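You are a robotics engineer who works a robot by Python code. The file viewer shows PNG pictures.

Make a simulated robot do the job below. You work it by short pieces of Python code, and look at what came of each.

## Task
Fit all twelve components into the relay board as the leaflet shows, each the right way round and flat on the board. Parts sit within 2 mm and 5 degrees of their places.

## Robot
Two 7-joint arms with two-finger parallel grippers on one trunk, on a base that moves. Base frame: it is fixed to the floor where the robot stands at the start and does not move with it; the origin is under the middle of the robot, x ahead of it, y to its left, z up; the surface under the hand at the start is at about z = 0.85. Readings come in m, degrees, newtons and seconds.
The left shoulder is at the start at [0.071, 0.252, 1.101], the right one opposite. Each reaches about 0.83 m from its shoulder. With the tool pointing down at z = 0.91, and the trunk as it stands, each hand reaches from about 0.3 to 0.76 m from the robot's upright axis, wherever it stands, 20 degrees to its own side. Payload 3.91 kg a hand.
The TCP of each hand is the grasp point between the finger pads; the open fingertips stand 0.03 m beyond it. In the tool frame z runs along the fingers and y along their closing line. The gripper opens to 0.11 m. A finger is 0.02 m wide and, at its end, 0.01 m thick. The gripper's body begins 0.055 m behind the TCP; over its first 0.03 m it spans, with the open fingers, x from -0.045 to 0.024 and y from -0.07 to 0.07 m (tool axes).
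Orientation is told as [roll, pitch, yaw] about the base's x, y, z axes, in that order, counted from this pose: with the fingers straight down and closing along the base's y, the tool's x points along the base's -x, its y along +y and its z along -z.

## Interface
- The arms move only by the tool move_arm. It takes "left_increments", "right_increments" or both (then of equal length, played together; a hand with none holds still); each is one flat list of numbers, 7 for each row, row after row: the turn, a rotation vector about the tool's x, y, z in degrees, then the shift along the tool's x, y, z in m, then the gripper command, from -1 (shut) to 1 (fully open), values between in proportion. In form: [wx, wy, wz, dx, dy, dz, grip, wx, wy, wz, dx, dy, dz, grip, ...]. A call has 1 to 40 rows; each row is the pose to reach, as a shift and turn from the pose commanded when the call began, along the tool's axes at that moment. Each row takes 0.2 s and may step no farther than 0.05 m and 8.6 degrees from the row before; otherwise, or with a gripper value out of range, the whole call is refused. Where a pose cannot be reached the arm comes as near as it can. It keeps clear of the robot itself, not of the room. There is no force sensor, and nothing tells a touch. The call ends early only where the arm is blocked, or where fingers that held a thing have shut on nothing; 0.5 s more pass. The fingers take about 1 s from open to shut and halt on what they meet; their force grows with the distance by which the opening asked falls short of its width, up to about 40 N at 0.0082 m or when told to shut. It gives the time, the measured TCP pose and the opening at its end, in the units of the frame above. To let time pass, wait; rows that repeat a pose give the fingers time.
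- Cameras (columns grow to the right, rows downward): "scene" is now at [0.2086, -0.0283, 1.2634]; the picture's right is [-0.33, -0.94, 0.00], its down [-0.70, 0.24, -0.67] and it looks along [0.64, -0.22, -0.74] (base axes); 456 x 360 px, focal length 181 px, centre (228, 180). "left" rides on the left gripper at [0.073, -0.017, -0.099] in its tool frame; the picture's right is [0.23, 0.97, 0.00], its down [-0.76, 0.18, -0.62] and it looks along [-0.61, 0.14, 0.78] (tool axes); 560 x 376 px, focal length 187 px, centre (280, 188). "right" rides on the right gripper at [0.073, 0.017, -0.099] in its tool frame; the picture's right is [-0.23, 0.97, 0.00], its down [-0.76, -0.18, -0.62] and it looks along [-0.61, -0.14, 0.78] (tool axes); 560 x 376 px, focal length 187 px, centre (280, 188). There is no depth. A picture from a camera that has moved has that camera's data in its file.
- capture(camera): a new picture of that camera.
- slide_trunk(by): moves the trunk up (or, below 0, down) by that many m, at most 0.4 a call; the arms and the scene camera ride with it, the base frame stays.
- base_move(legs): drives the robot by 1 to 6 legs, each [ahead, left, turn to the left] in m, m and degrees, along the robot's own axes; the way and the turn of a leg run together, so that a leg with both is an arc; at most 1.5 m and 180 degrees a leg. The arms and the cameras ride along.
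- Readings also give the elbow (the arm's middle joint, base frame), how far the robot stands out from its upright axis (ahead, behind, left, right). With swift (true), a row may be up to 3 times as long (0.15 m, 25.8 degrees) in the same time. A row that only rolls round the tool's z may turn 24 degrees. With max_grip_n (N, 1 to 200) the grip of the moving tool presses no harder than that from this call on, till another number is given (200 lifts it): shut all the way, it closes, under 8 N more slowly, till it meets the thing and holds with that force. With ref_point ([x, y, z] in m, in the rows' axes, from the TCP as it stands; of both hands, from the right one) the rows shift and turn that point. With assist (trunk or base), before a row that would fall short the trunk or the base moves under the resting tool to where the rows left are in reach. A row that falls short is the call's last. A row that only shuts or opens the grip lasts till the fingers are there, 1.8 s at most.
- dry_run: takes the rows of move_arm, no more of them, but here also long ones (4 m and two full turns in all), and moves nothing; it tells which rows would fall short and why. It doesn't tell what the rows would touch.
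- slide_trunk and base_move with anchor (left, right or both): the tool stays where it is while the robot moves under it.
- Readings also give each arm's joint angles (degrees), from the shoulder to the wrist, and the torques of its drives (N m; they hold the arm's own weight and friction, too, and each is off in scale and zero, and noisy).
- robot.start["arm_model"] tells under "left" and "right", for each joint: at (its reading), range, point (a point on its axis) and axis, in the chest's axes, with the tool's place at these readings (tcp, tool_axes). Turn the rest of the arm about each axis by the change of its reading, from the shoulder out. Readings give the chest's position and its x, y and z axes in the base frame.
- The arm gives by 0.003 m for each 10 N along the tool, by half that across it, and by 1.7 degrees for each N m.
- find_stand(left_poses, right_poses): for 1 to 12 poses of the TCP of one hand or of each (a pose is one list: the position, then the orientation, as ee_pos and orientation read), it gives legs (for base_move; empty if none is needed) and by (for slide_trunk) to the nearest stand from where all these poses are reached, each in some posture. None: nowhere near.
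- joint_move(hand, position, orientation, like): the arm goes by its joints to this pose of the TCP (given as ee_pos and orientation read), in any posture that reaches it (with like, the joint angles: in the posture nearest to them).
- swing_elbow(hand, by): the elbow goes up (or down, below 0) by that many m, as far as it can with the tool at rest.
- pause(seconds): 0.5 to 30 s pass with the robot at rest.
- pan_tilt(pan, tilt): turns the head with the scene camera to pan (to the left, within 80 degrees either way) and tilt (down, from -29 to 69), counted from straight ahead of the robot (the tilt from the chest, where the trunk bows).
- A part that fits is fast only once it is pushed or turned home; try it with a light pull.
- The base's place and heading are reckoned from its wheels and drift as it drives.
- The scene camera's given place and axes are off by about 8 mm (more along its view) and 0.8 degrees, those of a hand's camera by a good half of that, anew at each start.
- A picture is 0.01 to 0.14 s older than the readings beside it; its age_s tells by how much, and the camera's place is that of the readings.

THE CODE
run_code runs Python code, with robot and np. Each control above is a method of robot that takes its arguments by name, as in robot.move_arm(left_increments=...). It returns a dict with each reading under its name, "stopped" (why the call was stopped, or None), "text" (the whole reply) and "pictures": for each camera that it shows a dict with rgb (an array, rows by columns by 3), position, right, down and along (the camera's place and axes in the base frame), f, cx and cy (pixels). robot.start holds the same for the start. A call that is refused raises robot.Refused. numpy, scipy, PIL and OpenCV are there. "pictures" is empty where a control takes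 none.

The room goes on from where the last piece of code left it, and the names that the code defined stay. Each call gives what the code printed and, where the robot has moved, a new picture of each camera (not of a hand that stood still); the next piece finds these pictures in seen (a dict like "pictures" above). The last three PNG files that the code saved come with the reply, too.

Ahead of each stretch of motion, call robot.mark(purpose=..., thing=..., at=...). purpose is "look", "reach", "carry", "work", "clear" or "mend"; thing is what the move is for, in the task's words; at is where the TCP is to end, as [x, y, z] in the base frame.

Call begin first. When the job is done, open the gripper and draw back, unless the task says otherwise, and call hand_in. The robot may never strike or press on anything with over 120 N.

Request:
begin()

```text
The code runs in /workdir/runs/start0.
time: 0.0
left_ee_pos: [0.457, 0.0733, 1.1254]
left_orientation: [0.0, -0.1, 0.0]
left_width: 0.1098
left_joint angles: [135.0, 21.2, -72.0, 95.2, -72.4, 111.4, -100.4]
left_joint torques: [18.77, -0.24, 5.67, -1.58, -0.1, 0.06, -0.15]
left_elbow: [0.372, 0.3448, 1.1966]
right_ee_pos: [0.3658, -0.2308, 1.1329]
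right_orientation: [0.0, 0.0, -0.1]
right_width: 0.1099
right_joint angles: [136.0, 50.8, -65.2, 120.7, -59.5, 115.2, -100.7]
right_joint torques: [11.51, -2.38, 6.49, -2.02, 0.17, -0.08, -0.05]
right_elbow: [0.29, -0.4943, 1.1822]
trunk travel left (down, up): [-0.366, 0.149]
robot x, y, heading: [0.0001, 0.0009, -0.1]
stands out: [0.501, 0.302, 0.416, 0.566]
chest position: [0.0533, -0.0007, 1.1111]
chest axes: [[0.869, 0.0, -0.4949], [0.0, 1.0, 0.0], [0.4949, 0.0, 0.869]]
head pan, tilt: [-19.1, 47.6]
at 0 s; pictures: scene, right, left
```

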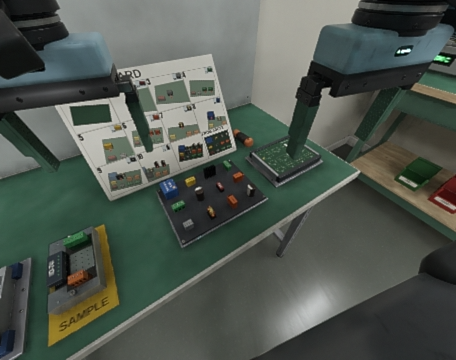

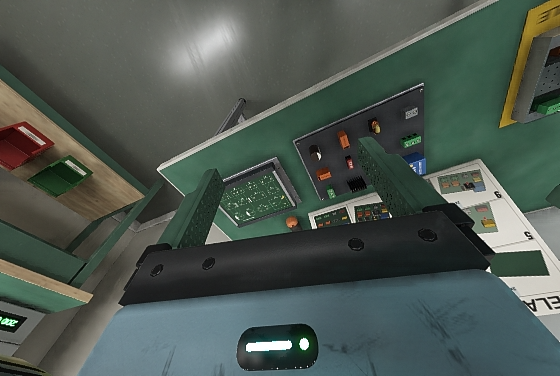

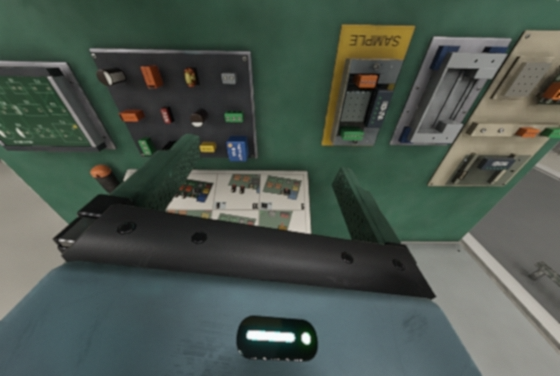

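```python
import os, cv2, json
from PIL import Image
print(os.getcwd(), os.listdir('.'))
S=robot.start
print(S.keys())
for k,v in S['pictures'].items():
    print(k,{a:(b if a!='rgb' else b.shape) for a,b in v.items()})
print(S['arm_model'])
def up(img,box=None,s=3,name='a.png'):
    if box: img=img[box[1]:box[3],box[0]:box[2]]
    im=cv2.resize(np.ascontiguousarray(img),None,fx=s,fy=s,interpolation=cv2.INTER_CUBIC)
    Image.fromarray(im).save(name)
up(S['pictures']['scene']['rgb'],(40,40,370,270),4,'a.png')
up(S['pictures']['right']['rgb'],(190,50,560,290),4,'b.png')
up(S['pictures']['left']['rgb'],(0,20,330,250),4,'c.png')
```

```text
/workdir/runs/start0 ['now.json', '.link', '.new', '.mark', '.shown', 'printed.txt', 'pics']
dict_keys(['stopped', 'text', 'time', 'left_ee_pos', 'left_orientation', 'left_width', 'left_joint angles', 'left_joint torques', 'left_elbow', 'right_ee_pos', 'right_orientation', 'right_width', 'right_joint angles', 'right_joint torques', 'right_elbow', 'trunk travel left (down, up)', 'robot x, y, heading', 'stands out', 'chest position', 'chest axes', 'head pan, tilt', 'pictures', 'arm_model'])
scene {'position': array([ 0.2086, -0.0283,  1.2634]), 'right': array([-0.3273, -0.9449,  0.    ]), 'down': array([-0.6973,  0.2415, -0.6748]), 'along': array([ 0.6377, -0.2209, -0.738 ]), 'f': 181.3, 'cx': 228.0, 'cy': 180.0, 'age_s': 0.046, 'rgb': (360, 456, 3)}
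right {'position': array([ 0.2914, -0.2131,  1.2311]), 'right': array([ 2.260e-01,  9.741e-01, -9.000e-04]), 'down': array([ 0.7617, -0.1762,  0.6236]), 'along': array([ 0.6073, -0.1416, -0.7818]), 'f': 186.6, 'cx': 280.0, 'cy': 188.0, 'age_s': 0.045, 'rgb': (376, 560, 3)}
left {'position': array([0.3816, 0.0566, 1.2247]), 'right': array([-2.273e-01,  9.738e-01, -2.000e-04]), 'down': array([0.7621, 0.178 , 0.6225]), 'along': array([ 0.6063,  0.1414, -0.7826]), 'f': 186.6, 'cx': 280.0, 'cy': 188.0, 'age_s': 0.027, 'rgb': (376, 560, 3)}
{'left': {'at': [135.03, 21.23, -72.02, 95.16, -72.42, 111.4, -100.39], 'range': [[-66.0, 170.0], [-23.0, 147.0], [-147.0, 147.0], [2.0, 144.0], [-164.0, 164.0], [-115.0, 115.0], [-172.0, 172.0]], 'point': [[0.02, 0.182, 0.0], [0.02, 0.252, 0.0], [0.0858, 0.2881, 0.0658], [0.24, 0.3459, 0.2333], [0.2563, 0.2643, 0.2937], [0.2492, 0.073, 0.3773], [0.2764, 0.073, 0.3296]], 'axis': [[0.0, -1.0, 0.0], [-0.7075, 0.0, 0.7067], [-0.6587, -0.362, -0.6595], [0.752, -0.2877, -0.5931], [0.0344, 0.9156, -0.4005], [0.8547, 0.1808, 0.4867], [-0.4949, 0.0002, 0.869]], 'slides': [False, False, False, False, False, False, False], 'tcp': [0.3432, 0.073, 0.2122], 'tool_axes': [[-0.869, -0.0003, -0.4949], [-0.0002, 1.0, -0.0004], [0.4949, -0.0002, -0.869]]}, 'right': {'at': [136.05, 50.76, -65.2, 120.71, -59.47, 115.16, -100.72], 'range': [[-66.0, 170.0], [-23.0, 147.0], [-147.0, 147.0], [2.0, 144.0], [-164.0, 164.0], [-115.0, 115.0], [-172.0, 172.0]], 'point': [[0.02, -0.182, 0.0], [0.02, -0.252, 0.0], [0.0638, -0.3293, 0.0455], [0.1717, -0.4925, 0.1755], [0.1795, -0.4163, 0.244], [0.1661, -0.2306, 0.3386], [0.1934, -0.2306, 0.2908]], 'axis': [[0.0, -1.0, 0.0], [0.7199, 0.0, -0.6941], [0.439, -0.7745, 0.4554], [-0.879, -0.2654, 0.3961], [-0.0643, 0.8892, 0.453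], [-0.8534, 0.1863, -0.4868], [0.4955, 0.0002, -0.8686]], 'slides': [False, False, False, False, False, False, False], 'tcp': [0.2602, -0.2305, 0.1736], 'tool_axes': [[-0.8686, 0.0002, -0.4955], [0.0001, 1.0, 0.0003], [0.4955, 0.0002, -0.8686]]}}
at 0 s; pictures: a.png, b.png, c.png
```

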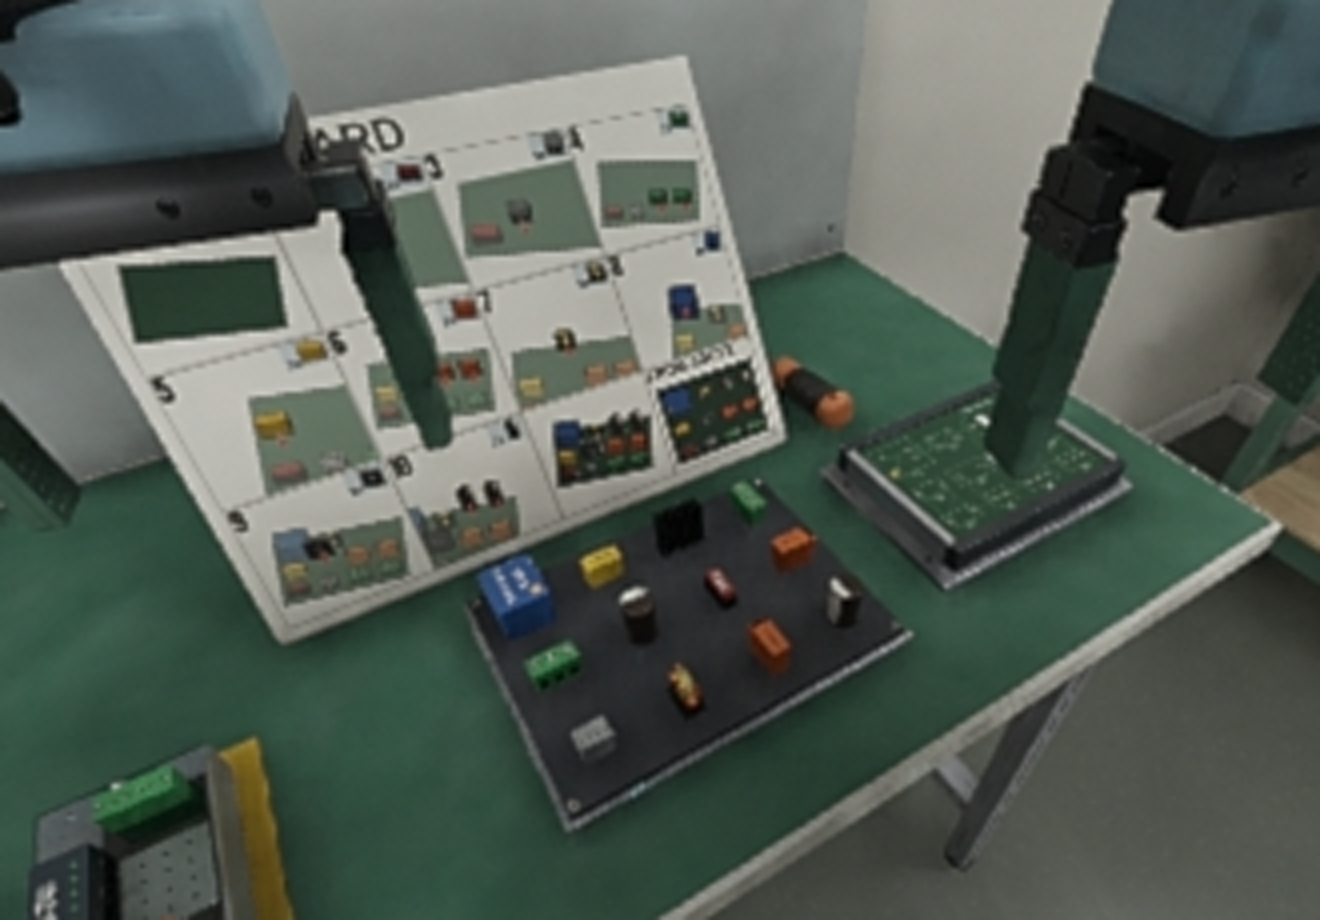

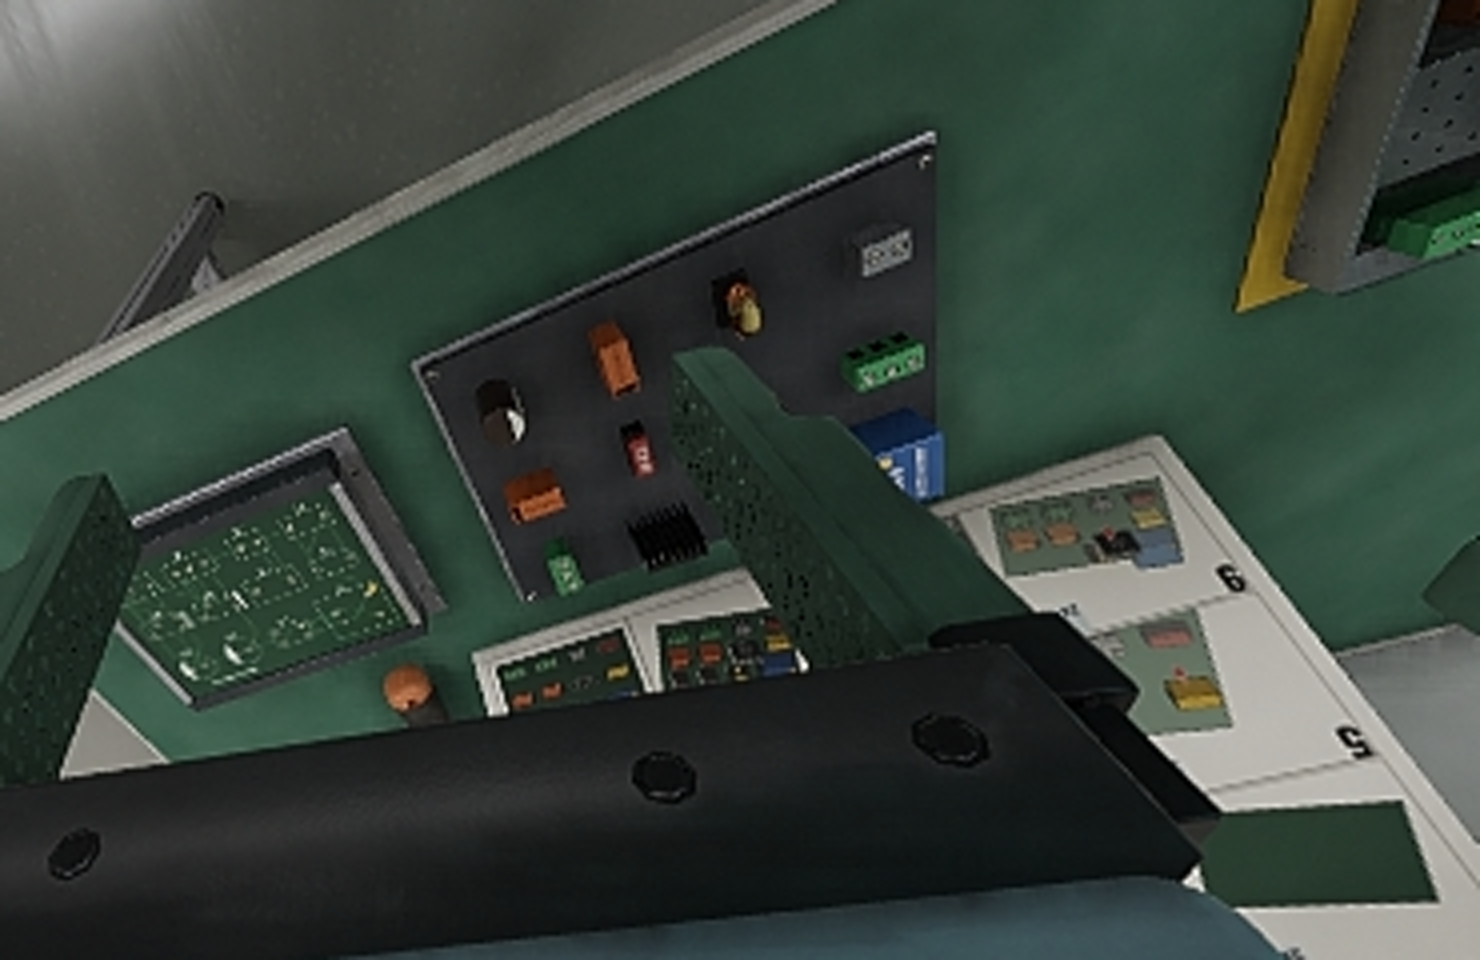

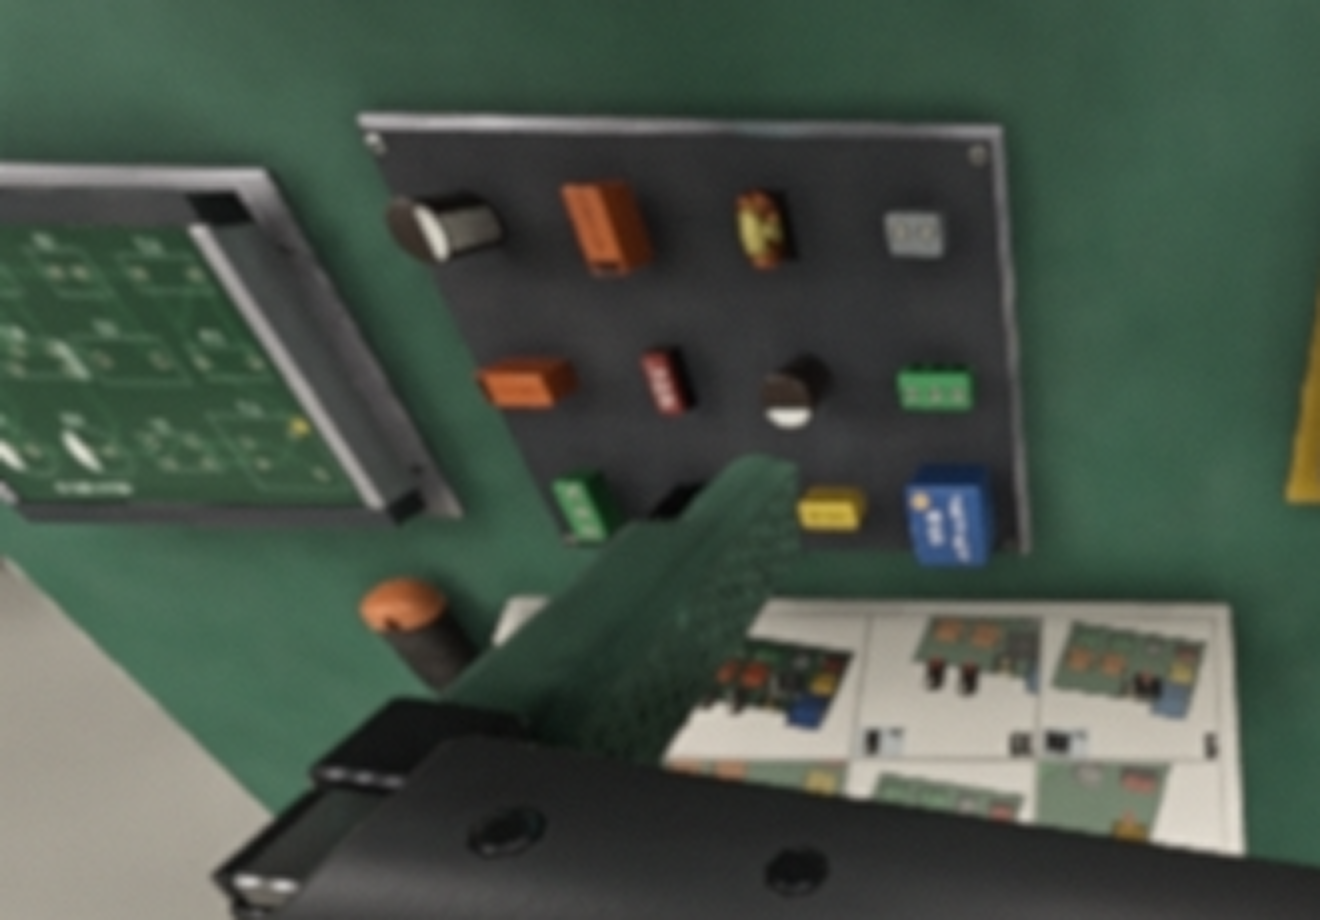

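```python
from scipy.spatial.transform import Rotation as Rot
def ray(p,u,v):
    d=p['along']+p['right']*(u-p['cx'])/p['f']+p['down']*(v-p['cy'])/p['f']
    return d/np.linalg.norm(d)
def onz(p,u,v,z):
    d=ray(p,u,v); return p['position']+d*(z-p['position'][2])/d[2]
def proj(p,X):
    X=np.asarray(X,float)-p['position']
    w=X@p['along']
    return np.stack([p['cx']+p['f']*(X@p['right'])/w,p['cy']+p['f']*(X@p['down'])/w],-1)
def tri(obs):
    A=np.zeros((3,3));b=np.zeros(3)
    for p,u,v in obs:
        d=ray(p,u,v);M=np.eye(3)-np.outer(d,d);A+=M;b+=M@p['position']
    X=np.linalg.solve(A,b)
    return X,[np.round(proj(p,X)-[u,v],1) for p,u,v in obs]
P0=S['pictures'];sc,rc,lc=P0['scene'],P0['right'],P0['left']
def A(x,y): return (sc,40+x/4,40+y/4)
def B(x,y): return (rc,190+x/4,50+y/4)
def C(x,y): return (lc,x/4,20+y/4)
print('tray near-left',tri([A(568,830),B(936,131),C(1003,126)]))
print('tray near-right',tri([A(913,633),B(412,362),C(360,115)]))
print('tray far-right',tri([A(762,478),B(526,603),C(563,545)]))
print('tray far-left',tri([A(466,603),C(1030,552)]))
print('holder near-left',tri([A(946,588),B(347,428),C(265,170)]))
print('holder far-left',tri([A(822,473),B(447,609),C(463,517)]))
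print('leaf bl',tri([A(284,643),B(1160,435),C(1230,603)]))
print('leaf br',tri([A(786,440),B(473,652),C(510,597)]))
print('leaf tr',ray(*A(686,57)))
for n,q in [('table corner',A(1282,525)),('far',A(845,253)),('edge',A(700,915))]: print(n,onz(*q,0.85))
print(open('now.json').read()[:1500]); print(os.listdir('pics'))
```

```text
tray near-left (array([0.40384956, 0.01667229, 0.85840313]), [array([-0.7, -2.6]), array([-1.6, -1.6]), array([ 1.5, -1.7])])
tray near-right (array([ 0.45686624, -0.22672281,  0.8653451 ]), [array([-1.4, -0.9]), array([-1.3, -0.4]), array([-0.6, -1.8])])
tray far-right (array([ 0.63299252, -0.18352479,  0.87412194]), [array([-0.1, -1.2]), array([-0.4, -0.2]), array([ 1.1, -1.2])])
tray far-left (array([0.59597751, 0.05731889, 0.85069852]), [array([ 0.8, -0.9]), array([ 1.3, -0.6])])
holder near-left (array([ 0.48496979, -0.26822718,  0.86706355]), [array([-1.2, -1.2]), array([-1.1, -0.8]), array([ 0. , -1.4])])
holder far-left (array([ 0.63110853, -0.23496151,  0.86799381]), [array([-0.5, -1.5]), array([-0.6, -0.6]), array([ 1. , -1.4])])
leaf bl (array([0.59691705, 0.17690001, 0.85900824]), [array([ 0.8, -2. ]), array([-1. , -0.9]), array([ 1.9, -0.9])])
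leaf br (array([ 0.67828926, -0.22281742,  0.8686556 ]), [array([ 0.1, -0.9]), array([-0.1,  0.3]), array([ 1.3, -1.4])])
leaf tr [ 0.94322366 -0.24779032 -0.22119919]
table corner [ 0.46185116 -0.56926968  0.85      ]
far [ 1.0228282  -0.43436402  0.85      ]
edge [ 0.33235996 -0.04181551  0.85      ]
{"scene": "pics/001_scene", "right": "pics/001_right", "left": "pics/001_left"}
['001_scene.png', '001_right.png', '000_scene.png', '000_left.json', '001_right.json', '000_left.png', '000_scene.json', '000_right.png', '001_left.png', '001_left.json', '001_scene.json', '000_right.json']
at 0 s; pictures: none, as the robot has not moved
```

```python
R0=np.diag([-1.,1,-1])
def Rof(o): return Rot.from_euler('xyz',o,degrees=True).as_matrix()@R0
def oof(R): return Rot.from_matrix(R@R0).as_euler('xyz',degrees=True)
th=np.radians(12.3); ef=np.array([np.cos(th),np.sin(th),0]); el=np.array([-np.sin(th),np.cos(th),0]); ez=np.array([0,0,1.])
bl=onz(*A(284,643),0.855); br=onz(*A(786,440),0.855)
print(bl,br,np.linalg.norm(bl-br),np.degrees(np.arctan2(*(br-bl)[[1,0]]))+90)
e1=(br-bl)/np.linalg.norm(br-bl)
d=ray(*A(686,57)); t=((br-sc['position'])@e1)/(d@e1); tr=sc['position']+t*d
print(tr,np.linalg.norm(tr-br),np.degrees(np.arcsin((tr-br)[2]/np.linalg.norm(tr-br))))
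def rect(p,O,ex,ey,w,h,res,interp=cv2.INTER_CUBIC):
    # O top-left, ex right, ey down
    xs=(np.arange(int(round(w/res)))+.5)*res; ys=(np.arange(int(round(h/res)))+.5)*res
    X=O+xs[None,:,None]*ex+ys[:,None,None]*ey
    uv=proj(p,X).astype(np.float32)-0.5
    return cv2.remap(np.ascontiguousarray(p['rgb']),uv[...,0],uv[...,1],interp)
e2=(br-tr)/np.linalg.norm(br-tr)
Image.fromarray(rect(sc,tr+bl-br,e1,e2,np.linalg.norm(bl-br),np.linalg.norm(tr-br),0.0004)).save('a.png')
for n,q in [('nl',A(955,540)),('nr',A(1112,460)),('fl',A(858,450))]: print(n,onz(*q,0.875))
for n,q in [('nl',B(330,487)),('fl',B(412,622)),('fr',B(197,695))]: print(n,onz(*q,0.875))
for yaw in (12,-78,-168,102):
    ps=[[0.65,-0.40,0.92,0,0,yaw],[0.65,-0.40,0.99,0,0,yaw],[0.53,-0.42,0.92,0,0,yaw],[0.57,0.02,0.9,0,0,yaw],[0.44,0.0,0.9,0,0,yaw],[0.44,0.0,0.98,0,0,yaw]]
    try: print(yaw,robot.find_stand(right_poses=ps)['text'])
    except Exception as e: print(yaw,e)
```

```text
[0.59389617 0.18036114 0.855     ] [ 0.68963657 -0.22727834  0.855     ] 0.41873162560005267 13.217242253708832
[ 0.8355599 -0.193006   1.1163691] 0.3013005423914022 60.16592347933727
nl [ 0.51381293 -0.29396373  0.875     ]
nr [ 0.55269271 -0.46386186  0.875     ]
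fl [ 0.63365157 -0.27005162  0.875     ]
nl [ 0.51794076 -0.28355063  0.875     ]
fl [ 0.63327355 -0.25753319  0.875     ]
fr [ 0.66995182 -0.42181475  0.875     ]
12 legs: [[0.15, 0.075, 0.0]]
by: 0.0
-78 legs: [[0.15, 0.075, 0.0]]
by: 0.0
-168 legs: [[0.15, 0.075, 0.0]]
by: 0.0
102 legs: [[0.15, 0.075, 0.0]]
by: 0.0
at 0 s; pictures: scene, a.png
```

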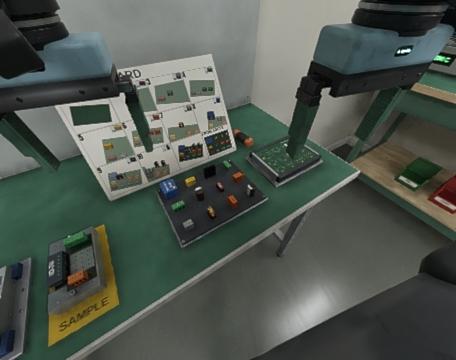

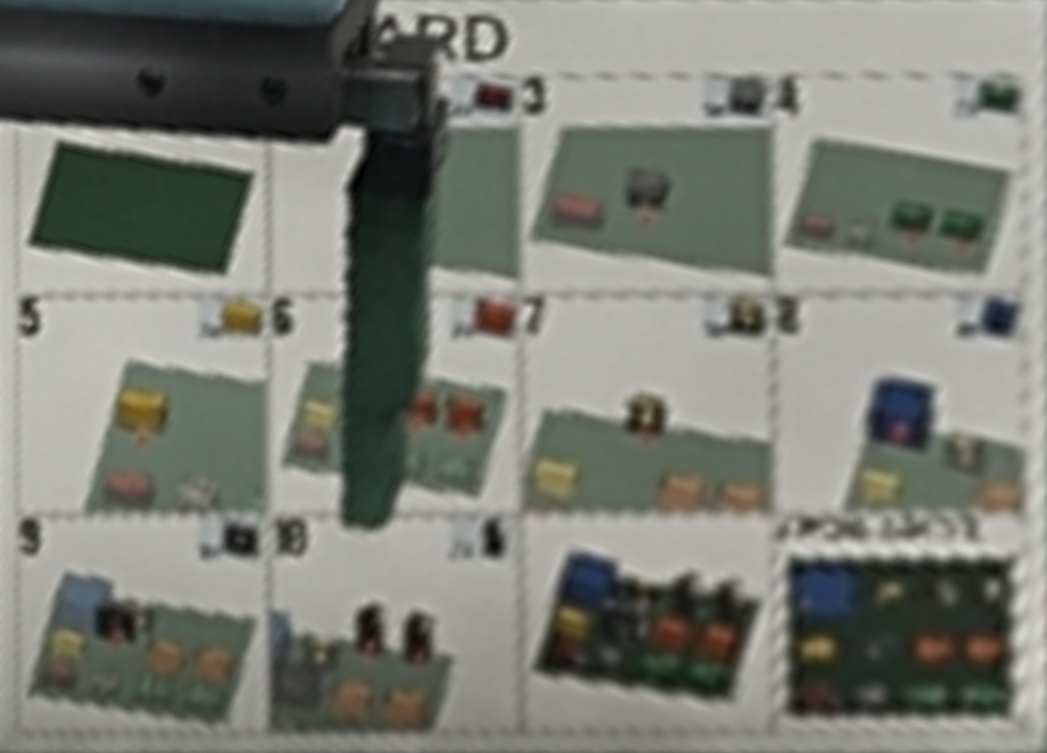

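```python
from scipy.optimize import least_squares
AM=S['arm_model']
def fk(hand,q,chest=None,full=False):
    m=AM[hand]; R=np.eye(3); t=np.zeros(3); pts=[]
    for i in range(7):
        a=np.array(m['axis'][i]);a=a/np.linalg.norm(a);p=np.array(m['point'][i])
        pts.append(R@p+t)
        Ri=Rot.from_rotvec(a*np.radians(q[i]-m['at'][i])).as_matrix()
        t=R@(p-Ri@p)+t; R=R@Ri
    P=R@np.array(m['tcp'])+t; T=R@np.array(m['tool_axes']).T
    cp,ca=chest
    if full: return cp+ca@P,ca@T,[cp+ca@p for p in pts]
    return cp+ca@P,ca@T
def chest_of(r): return np.array(r['chest position']),np.array(r['chest axes']).T
ch0=chest_of(S)
P,T,pts=fk('right',S['right_joint angles'],ch0,True); print(P,oof(T),np.round(pts,3))
def ik(hand,P,R,q0,chest,w=0.002):
    m=AM[hand]; rg=np.array(m['range']); mid=rg.mean(1); hw=(rg[:,1]-rg[:,0])/2
    def f(q):
        p,T=fk(hand,q,chest)
        return np.r_[(p-P)*10,Rot.from_matrix(T@R.T).as_rotvec()*2,w*((q-mid)/hw)**3*3,w*0.3*np.radians(q-q0)]
    s=least_squares(f,np.clip(q0,rg[:,0]+.1,rg[:,1]-.1),bounds=(rg[:,0],rg[:,1]))
    return s.x,np.linalg.norm(s.fun[:3])/10
q0=np.array(S['right_joint angles'])
def moved(ch,dx,dy,h):
    Rz=Rot.from_euler('z',h,degrees=True).as_matrix(); return Rz@ch[0]+[dx,dy,0],Rz@ch[1]
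for mv in [(0,0,0),(0.08,0,0),(0.12,0.03,0)]:
    print(mv); ch=moved(ch0,*mv)
    for p in [[0.645,-0.40,0.915],[0.645,-0.40,0.98],[0.53,-0.31,0.91],[0.57,0.02,0.9],[0.57,0.02,0.98],[0.44,0.0,0.9],[0.48,-0.19,0.9],[0.48,-0.19,0.98]]:
        q,e=ik('right',np.array(p),Rof([0,0,12.5]),q0,ch); print('  ',p,np.round(q),round(e,4))
print('leg foot',onz(*A(958,865),0.0),onz(*B(210,198),0.0))
```

```text
[ 0.36546776 -0.2315566   1.13295483] [-0.01565772 -0.00778569 -0.09142269] [[ 0.071 -0.183  1.101]
 [ 0.071 -0.253  1.101]
 [ 0.131 -0.33   1.119]
 [ 0.289 -0.493  1.178]
 [ 0.33  -0.417  1.234]
 [ 0.365 -0.232  1.323]
 [ 0.365 -0.232  1.268]]
(0, 0, 0)
   [0.645, -0.4, 0.915] [ 121.   43.  -92.   61.  -90.   88. -172.] 0.0068
   [0.645, -0.4, 0.98] [ 126.   43.  -89.   61.  -90.   96. -172.] 0.0082
   [0.53, -0.31, 0.91] [ 122.   54.  -93.   99.  -89.   88. -148.] 0.0
   [0.57, 0.02, 0.9] [ 122.    3.  -97.   66.  -85.   85. -130.] 0.0
   [0.57, 0.02, 0.98] [ 131.    2.  -95.   65.  -78.   90. -131.] 0.0
   [0.44, 0.0, 0.9] [ 125.   14.  -98.  103.  -86.   82. -104.] 0.0
   [0.48, -0.19, 0.9] [ 123.   43.  -96.  111.  -89.   86. -126.] 0.0
   [0.48, -0.19, 0.98] [ 132.   43.  -93.  109.  -80.   92. -126.] 0.0
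(0.08, 0, 0)
   [0.645, -0.4, 0.915] [ 121.   57.  -92.   84.  -89.   90. -165.] 0.0
   [0.645, -0.4, 0.98] [ 129.   56.  -92.   83.  -85.   96. -166.] 0.0
   [0.53, -0.31, 0.91] [ 120.   64.  -90.  118.  -90.   90. -139.] 0.0
   [0.57, 0.02, 0.9] [ 124.    9.  -98.   89.  -85.   83. -113.] 0.0
   [0.57, 0.02, 0.98] [ 133.    9.  -95.   87.  -77.   88. -115.] 0.0
   [0.44, 0.0, 0.9] [126.  14. -98. 117. -87.  82. -89.] 0.0
   [0.48, -0.19, 0.9] [ 122.   49.  -95.  128.  -91.   86. -114.] 0.0
   [0.48, -0.19, 0.98] [ 132.   49.  -90.  127.  -78.   92. -115.] 0.0
(0.12, 0.03, 0)
   [0.645, -0.4, 0.915] [ 120.   65.  -89.   92.  -90.   91. -166.] 0.0
   [0.645, -0.4, 0.98] [ 128.   64.  -90.   91.  -86.   98. -166.] 0.0
   [0.53, -0.31, 0.91] [ 115.   73.  -85.  125.  -91.   91. -141.] 0.0
   [0.57, 0.02, 0.9] [ 125.   15.  -98.  102.  -86.   83. -107.] 0.0
   [0.57, 0.02, 0.98] [ 133.   16.  -94.  101.  -77.   88. -108.] 0.0
   [0.44, 0.0, 0.9] [126.  18. -98. 128. -89.  81. -83.] 0.0
   [0.48, -0.19, 0.9] [ 121.   57.  -93.  137.  -92.   88. -113.] 0.0
   [0.48, -0.19, 0.98] [ 131.   57.  -88.  135.  -77.   94. -113.] 0.0
leg foot [ 0.51951726 -0.50771713  0.        ] [ 0.52065114 -0.50310359  0.        ]
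at 0 s; pictures: none, as the robot has not moved
```

```python
ch=moved(ch0,0.064,-0.033,12.5)
for p in [[0.645,-0.40,0.915],[0.645,-0.40,0.98],[0.56,-0.42,0.92],[0.53,-0.31,0.91],[0.57,0.02,0.9],[0.44,0.0,0.9],[0.48,-0.19,0.9],[0.48,-0.19,0.98]]:
    q,e=ik('right',np.array(p),Rof([0,0,12.5]),q0,ch); print('  ',p,np.round(q),round(e,4))
robot.mark(purpose='reach',thing='relay board and its components',at=[0.47,-0.18,1.13])
r=robot.base_move(legs=[[0.06,-0.04,12.5]])
print(r['text']); last=r
```

```text
[0.645, -0.4, 0.915] [ 116.   74.  -85.   95.  -91.   92. -159.] 0.0
   [0.645, -0.4, 0.98] [ 125.   73.  -85.   94.  -88.  100. -159.] 0.0
   [0.56, -0.42, 0.92] [  94.   88.  -62.  113.  -90.   92. -156.] 0.0
   [0.53, -0.31, 0.91] [ 110.   79.  -80.  126.  -91.   92. -133.] 0.0
   [0.57, 0.02, 0.9] [ 124.   21.  -98.   95.  -86.   83. -106.] 0.0
   [0.44, 0.0, 0.9] [126.  23. -98. 122. -88.  82. -82.] 0.0
   [0.48, -0.19, 0.9] [ 119.   61.  -92.  135.  -92.   88. -106.] 0.0
   [0.48, -0.19, 0.98] [ 130.   61.  -87.  133.  -78.   95. -107.] 0.0
time: 1.5
left_ee_pos: [0.4942, 0.1366, 1.1261]
left_orientation: [0.1, 0.0, 12.5]
left_width: 0.1098
left_joint angles: [135.0, 21.2, -72.0, 95.2, -72.4, 111.4, -100.4]
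left_joint torques: [18.98, -1.0, 5.95, -1.81, -0.08, 0.04, -0.11]
left_elbow: [0.3577, 0.3853, 1.1954]
right_ee_pos: [0.47, -0.1791, 1.1336]
right_orientation: [-0.1, 0.0, 12.3]
right_width: 0.1099
right_joint angles: [136.0, 50.8, -65.2, 120.7, -59.5, 115.2, -100.7]
right_joint torques: [11.51, -2.05, 6.5, -1.96, 0.2, -0.09, -0.09]
right_elbow: [0.4529, -0.4487, 1.179]
trunk travel left (down, up): [-0.366, 0.149]
robot x, y, heading: [0.0625, -0.0336, 12.5]
stands out: [0.502, 0.302, 0.416, 0.566]
chest position: [0.116, -0.0221, 1.1108]
chest axes: [[0.8482, 0.1874, -0.4955], [-0.2156, 0.9765, 0.0003], [0.4839, 0.1066, 0.8686]]
head pan, tilt: [-19.1, 47.6]
at 2 s; pictures: scene, right, left
```

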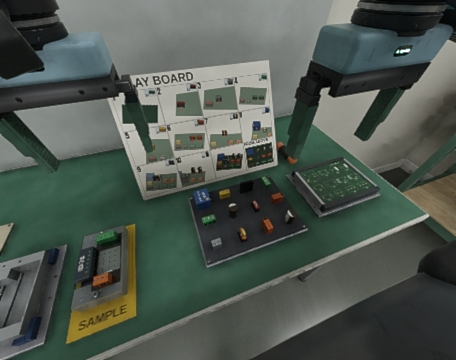

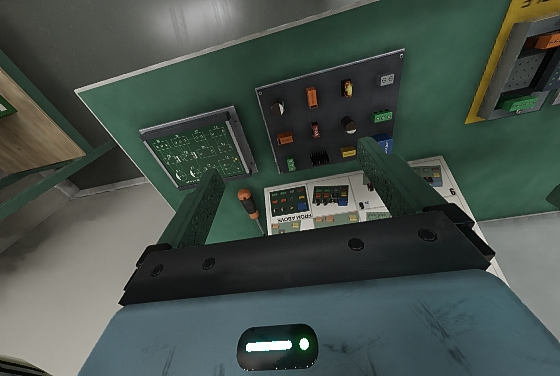

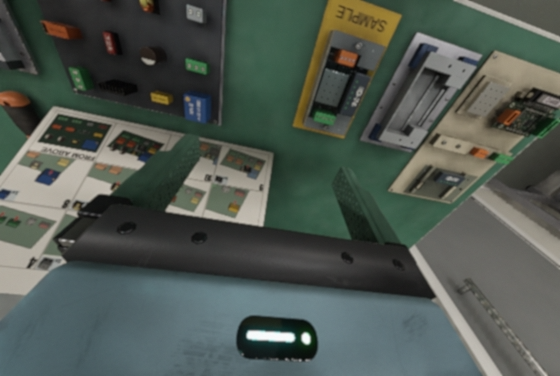

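```python
import pickle
from scipy.spatial.transform import Slerp
LOG=[]
def keep(tag,r,pics):
    for k,p in pics.items():
        d=dict(p); d['tag']=tag; d['cam']=k
        if k!='scene':
            d['P']=np.array(r[k+'_ee_pos']); d['R']=Rof(r[k+'_orientation']); d['w']=r[k+'_width']; d['q']=r[k+'_joint angles']; d['chest']=chest_of(r)
        LOG.append(d)
def get(tag,cam='right'): return [d for d in LOG if d['tag']==tag and d['cam']==cam][-1]
keep('start',S,S['pictures']); keep('stand',last,seen)
def snap(tag,cam='right'):
    global last
    r=robot.capture(camera=cam); 
    if 'right_ee_pos' in r: last=r
    keep(tag,last,{cam:r['pictures'][cam]}); return get(tag,cam)
def pose(h='right'): return np.array(last[h+'_ee_pos']),Rof(last[h+'_orientation'])
def gcmd(w): return float(np.clip(w/0.11*2-1,-1,1))
def rows_from(P0,Rc,traj):
    out=[]
    for P,R,g in traj:
        out+=list(np.degrees(Rot.from_matrix(Rc.T@R).as_rotvec()))+list(Rc.T@(P-P0))+[g]
    return [float(x) for x in out]
def ease(n):
    t=np.arange(1,n+1)/n
    return 0.5*t+0.5*(3*t**2-2*t**3)
def line(P0,Ra,P1,Rb,g,n=None,step=0.035,astep=6.0):
    rv=Rot.from_matrix(Ra.T@Rb).as_rotvec()
    if n is None: n=max(1,int(np.ceil(max(np.linalg.norm(P1-P0)/step,np.degrees(np.linalg.norm(rv))/astep))))
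    return [(P0+(P1-P0)*s,Ra@Rot.from_rotvec(rv*s).as_matrix(),g) for s in ease(n)]
d0=get('start'); CAMp=d0['R'].T@(d0['position']-d0['P']); CAMR=d0['R'].T@np.c_[d0['right'],d0['down'],d0['along']]
d1=get('stand'); print(CAMp,d1['R'].T@(d1['position']-d1['P'])); print(CAMR,d1['R'].T@np.c_[d1['right'],d1['down'],d1['along']])
s1=get('stand','scene')
Lbr=tri([A(786,440),B(473,652),(d1,264.5,188),(s1,277,166)]);Lbl=tri([A(284,643),B(1160,435),(d1,441,156),(s1,143,200)]);print(Lbr,Lbl)
print(onz(d1,264.5,188,.857),onz(d1,441,156,.857))
Lbr=np.array([0.686,-0.222,0.857]); Lu=ef*0.5+ez*0.866; Ln=-ef*0.866+ez*0.5
def gpts(w):
    f=[[x,y*(w/2+0.012),0.03] for x in(-.01,.01) for y in(-1,1)]
    b=[[x,y,z] for x in(-.045,.024) for y in(-.07,.07) for z in(-.055,-.085)]
    c=[[x,y,z] for x in(-.055,.1) for y in(-.05,.05) for z in(-.085,-.2)]
    return np.array(f+b+c)
def lookpose(h,v,d,tilt):
    R=Rot.from_rotvec(-el*np.radians(tilt)).as_matrix()@Rof([0,0,25.5])
    c=Lbr+h*el+v*Lu+d*Ln
    return c-R@CAMp,R
Pn,Rn=pose()
for a in [(0.15,0.27,0.195,25),(0.14,0.15,0.19,25)]:
    P,R=lookpose(*a); G=P+gpts(0.11)@R.T
    print(P,oof(R),'clear',((G-Lbr)@Ln).min(),G[:,2].min())
    print(ik('right',P,R,np.array(last['right_joint angles']),chest_of(last)))
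    print(robot.dry_run(right_increments=rows_from(Pn,Rn,line(Pn,Rn,P,R,1)))['text'])
Pl,Rl=pose('left'); Pl2=Pl+0.2*el-0.08*ef-0.03*ez
print(robot.dry_run(left_increments=rows_from(Pl,Rl,line(Pl,Rl,Pl2,Rl,1)))['text'])
```

```text
[ 0.07443078  0.01757012 -0.0982    ] [ 0.07340992  0.01614071 -0.09872832]
[[-2.24299531e-01 -7.62006367e-01 -6.07546214e-01]
 [ 9.74492961e-01 -1.74870315e-01 -1.40539846e-01]
 [ 9.00000000e-04 -6.23600000e-01  7.81800000e-01]] [[-0.22434281 -0.76167764 -0.60787081]
 [ 0.97447506 -0.17667937 -0.13843954]
 [-0.00180078 -0.62339259  0.78194281]]
(array([ 0.68454419, -0.223105  ,  0.86138132]), [array([-0.5, -0.3]), array([-0.2, -0.1]), array([-0.7, -1.8]), array([-0.4, -1. ])]) (array([0.60534424, 0.18735911, 0.84861131]), [array([-1.3, -1.1]), array([-1.2, -0.9]), array([-0.6, -2. ]), array([-0.1, -1.1])])
[ 0.69377723 -0.22208462  0.857     ] [0.60584308 0.18325672 0.857     ]
[ 0.72924488 -0.05915918  1.13164089] [ -6.07805273 -24.29609391  26.80952506] clear 0.03175513046556351 1.0938712862285904
(array([ 140.80325949,   27.61726493,  -87.90316525,   76.52255116,
        -93.47667351,   89.53391775, -144.21421149]), np.float64(6.73939248138783e-07))
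every row is in reach
[ 0.67698305 -0.08078903  1.02522089] [ -6.07805273 -24.29609391  26.80952506] clear 0.0267553504655636 0.9874512862285906
(array([ 132.40104723,   38.59013442,  -90.34480813,  100.92985559,
       -101.03497627,   84.06226735, -130.1210288 ]), np.float64(2.9635247609755883e-07))
every row is in reach
every row is in reach
at 2 s; pictures: scene
```

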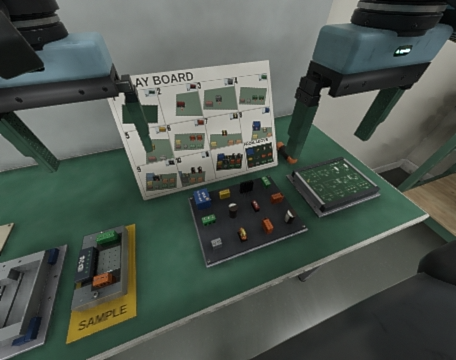

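```python
Lbr=np.array([0.689,-0.223,0.857])
P,R=lookpose(0.15,0.27,0.20,25)
tr_=line(Pn,Rn,P,R,1,n=10); tl_=line(Pl,Rl,Pl2,Rl,1,n=7); tl_+= [tl_[-1]]*3
robot.mark(purpose='look',thing='leaflet',at=[float(x) for x in P])
last=robot.move_arm(right_increments=rows_from(Pn,Rn,tr_),left_increments=rows_from(Pl,Rl,tl_))
print(last['text']); print(P,oof(R)); print(last['pictures'].keys())
d=snap('leaf1'); snap('leaf1','scene')
def show(d,box=None,s=3,name='a.png',rot=True):
    img=d['rgb']
    if box: img=img[box[1]:box[3],box[0]:box[2]]
    if rot: img=img[::-1,::-1]
    im=cv2.resize(np.ascontiguousarray(img),None,fx=s,fy=s,interpolation=cv2.INTER_LANCZOS4)
    Image.fromarray(im).save(name)
show(d,(100,0,560,260),3.4)
print(d['R'].T@(d['position']-d['P']))
```

```text
time: 4.1
left_ee_pos: [0.3719, 0.3144, 1.0959]
left_orientation: [0.1, 0.0, 12.5]
left_width: 0.1098
left_joint angles: [140.4, 60.8, -78.0, 123.2, -63.8, 108.7, -112.1]
left_joint torques: [12.61, -5.63, 5.01, -2.04, -0.21, -0.05, 0.02]
left_elbow: [0.1871, 0.5309, 1.1733]
right_ee_pos: [0.7279, -0.0599, 1.1361]
right_orientation: [-6.0, -24.2, 27.0]
right_width: 0.1099
right_joint angles: [140.7, 27.7, -87.5, 76.4, -93.4, 89.9, -144.6]
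right_joint torques: [17.93, -1.59, 8.03, -0.58, -0.23, -0.44, 0.02]
right_elbow: [0.4924, -0.3283, 1.216]
left joints allow a turn about the tool's z of: [60.0, -290.0]
right joints allow a turn about the tool's z of: [320.0, -20.0]
trunk travel left (down, up): [-0.366, 0.149]
robot x, y, heading: [0.0627, -0.0337, 12.5]
stands out: [0.677, 0.302, 0.597, 0.45]
chest position: [0.1149, -0.0233, 1.1117]
chest axes: [[0.8487, 0.1877, -0.4944], [-0.2159, 0.9764, 0.0001], [0.4827, 0.1066, 0.8692]]
head pan, tilt: [-19.1, 47.6]
[ 0.72801427 -0.0610816   1.13414089] [ -6.07805273 -24.29609391  26.80952506]
dict_keys([])
[ 0.07398263  0.01665076 -0.09834903]
at 4 s; pictures: scene, right, left, a.png
```

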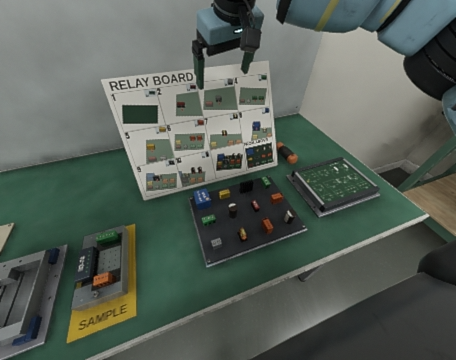

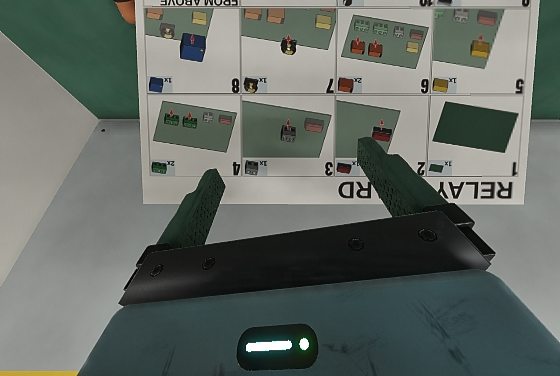

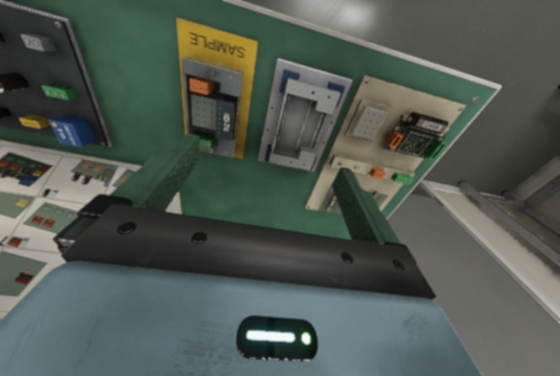

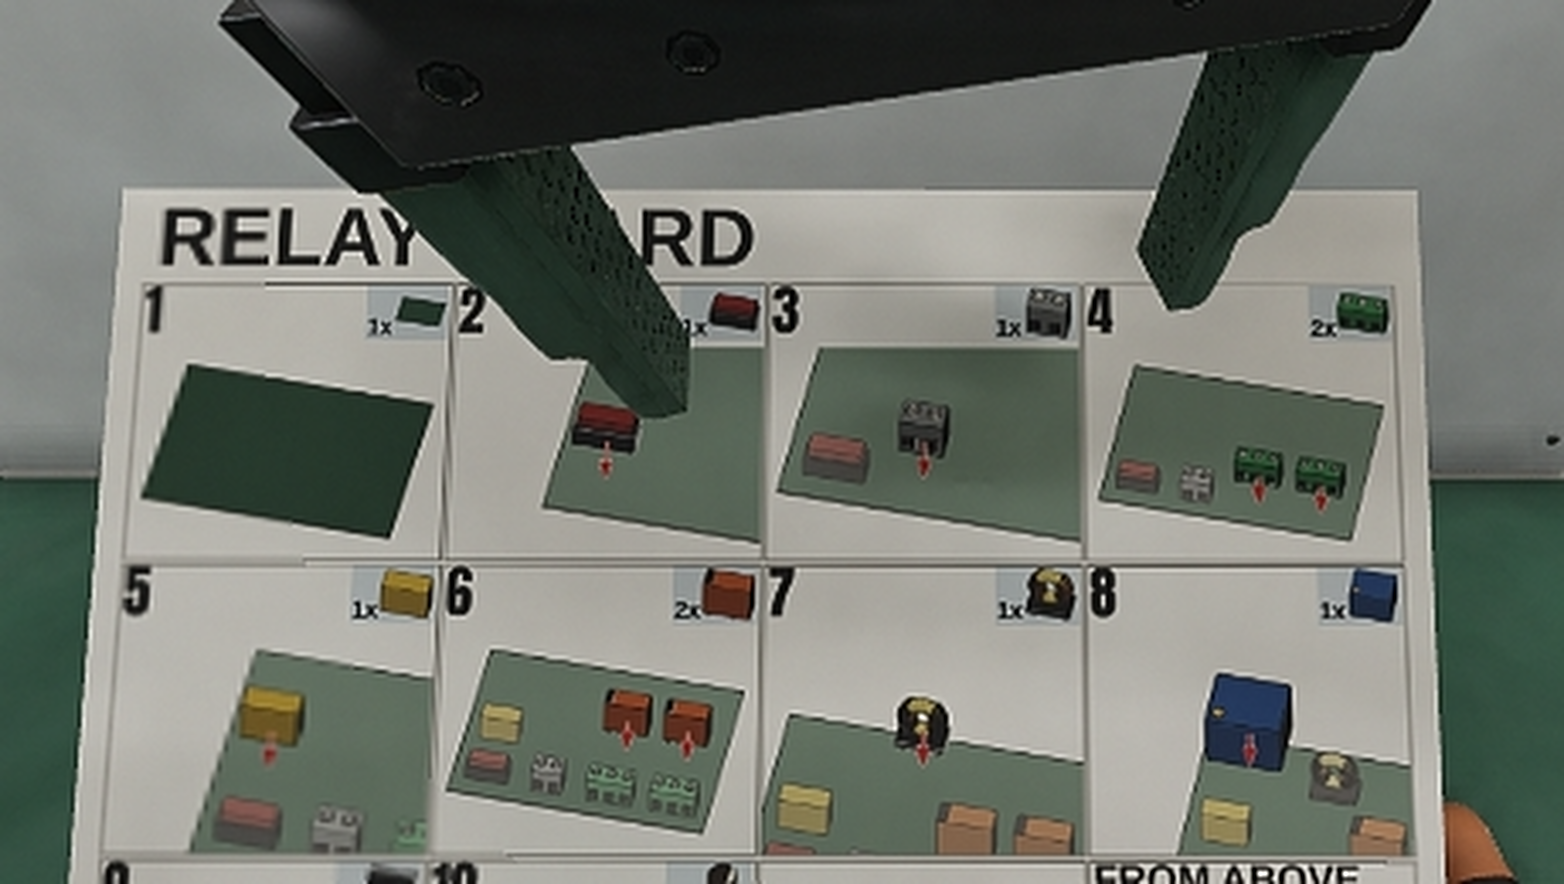

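```python
Pn,Rn=pose()
P,R=lookpose(0.135,0.175,0.19,25)
robot.mark(purpose='look',thing='leaflet',at=[float(x) for x in P])
last=robot.move_arm(right_increments=rows_from(Pn,Rn,line(Pn,Rn,P,R,1)))
d=snap('leaf2'); print(P,pose()[0],last['stopped'])
show(d,(150,0,370,130),7,'a.png')
show(d,(340,0,560,130),7,'b.png')
show(get('leaf1'),(230,10,430,180),7,'c.png')
print(d['R'].T@(d['position']-d['P']))
```

```text
[ 0.69326128 -0.08401138  1.04687089] [ 0.6921 -0.0862  1.0449] None
[ 0.07320553  0.01702272 -0.09773734]
at 5 s; pictures: scene, right, a.png, b.png, c.png
```

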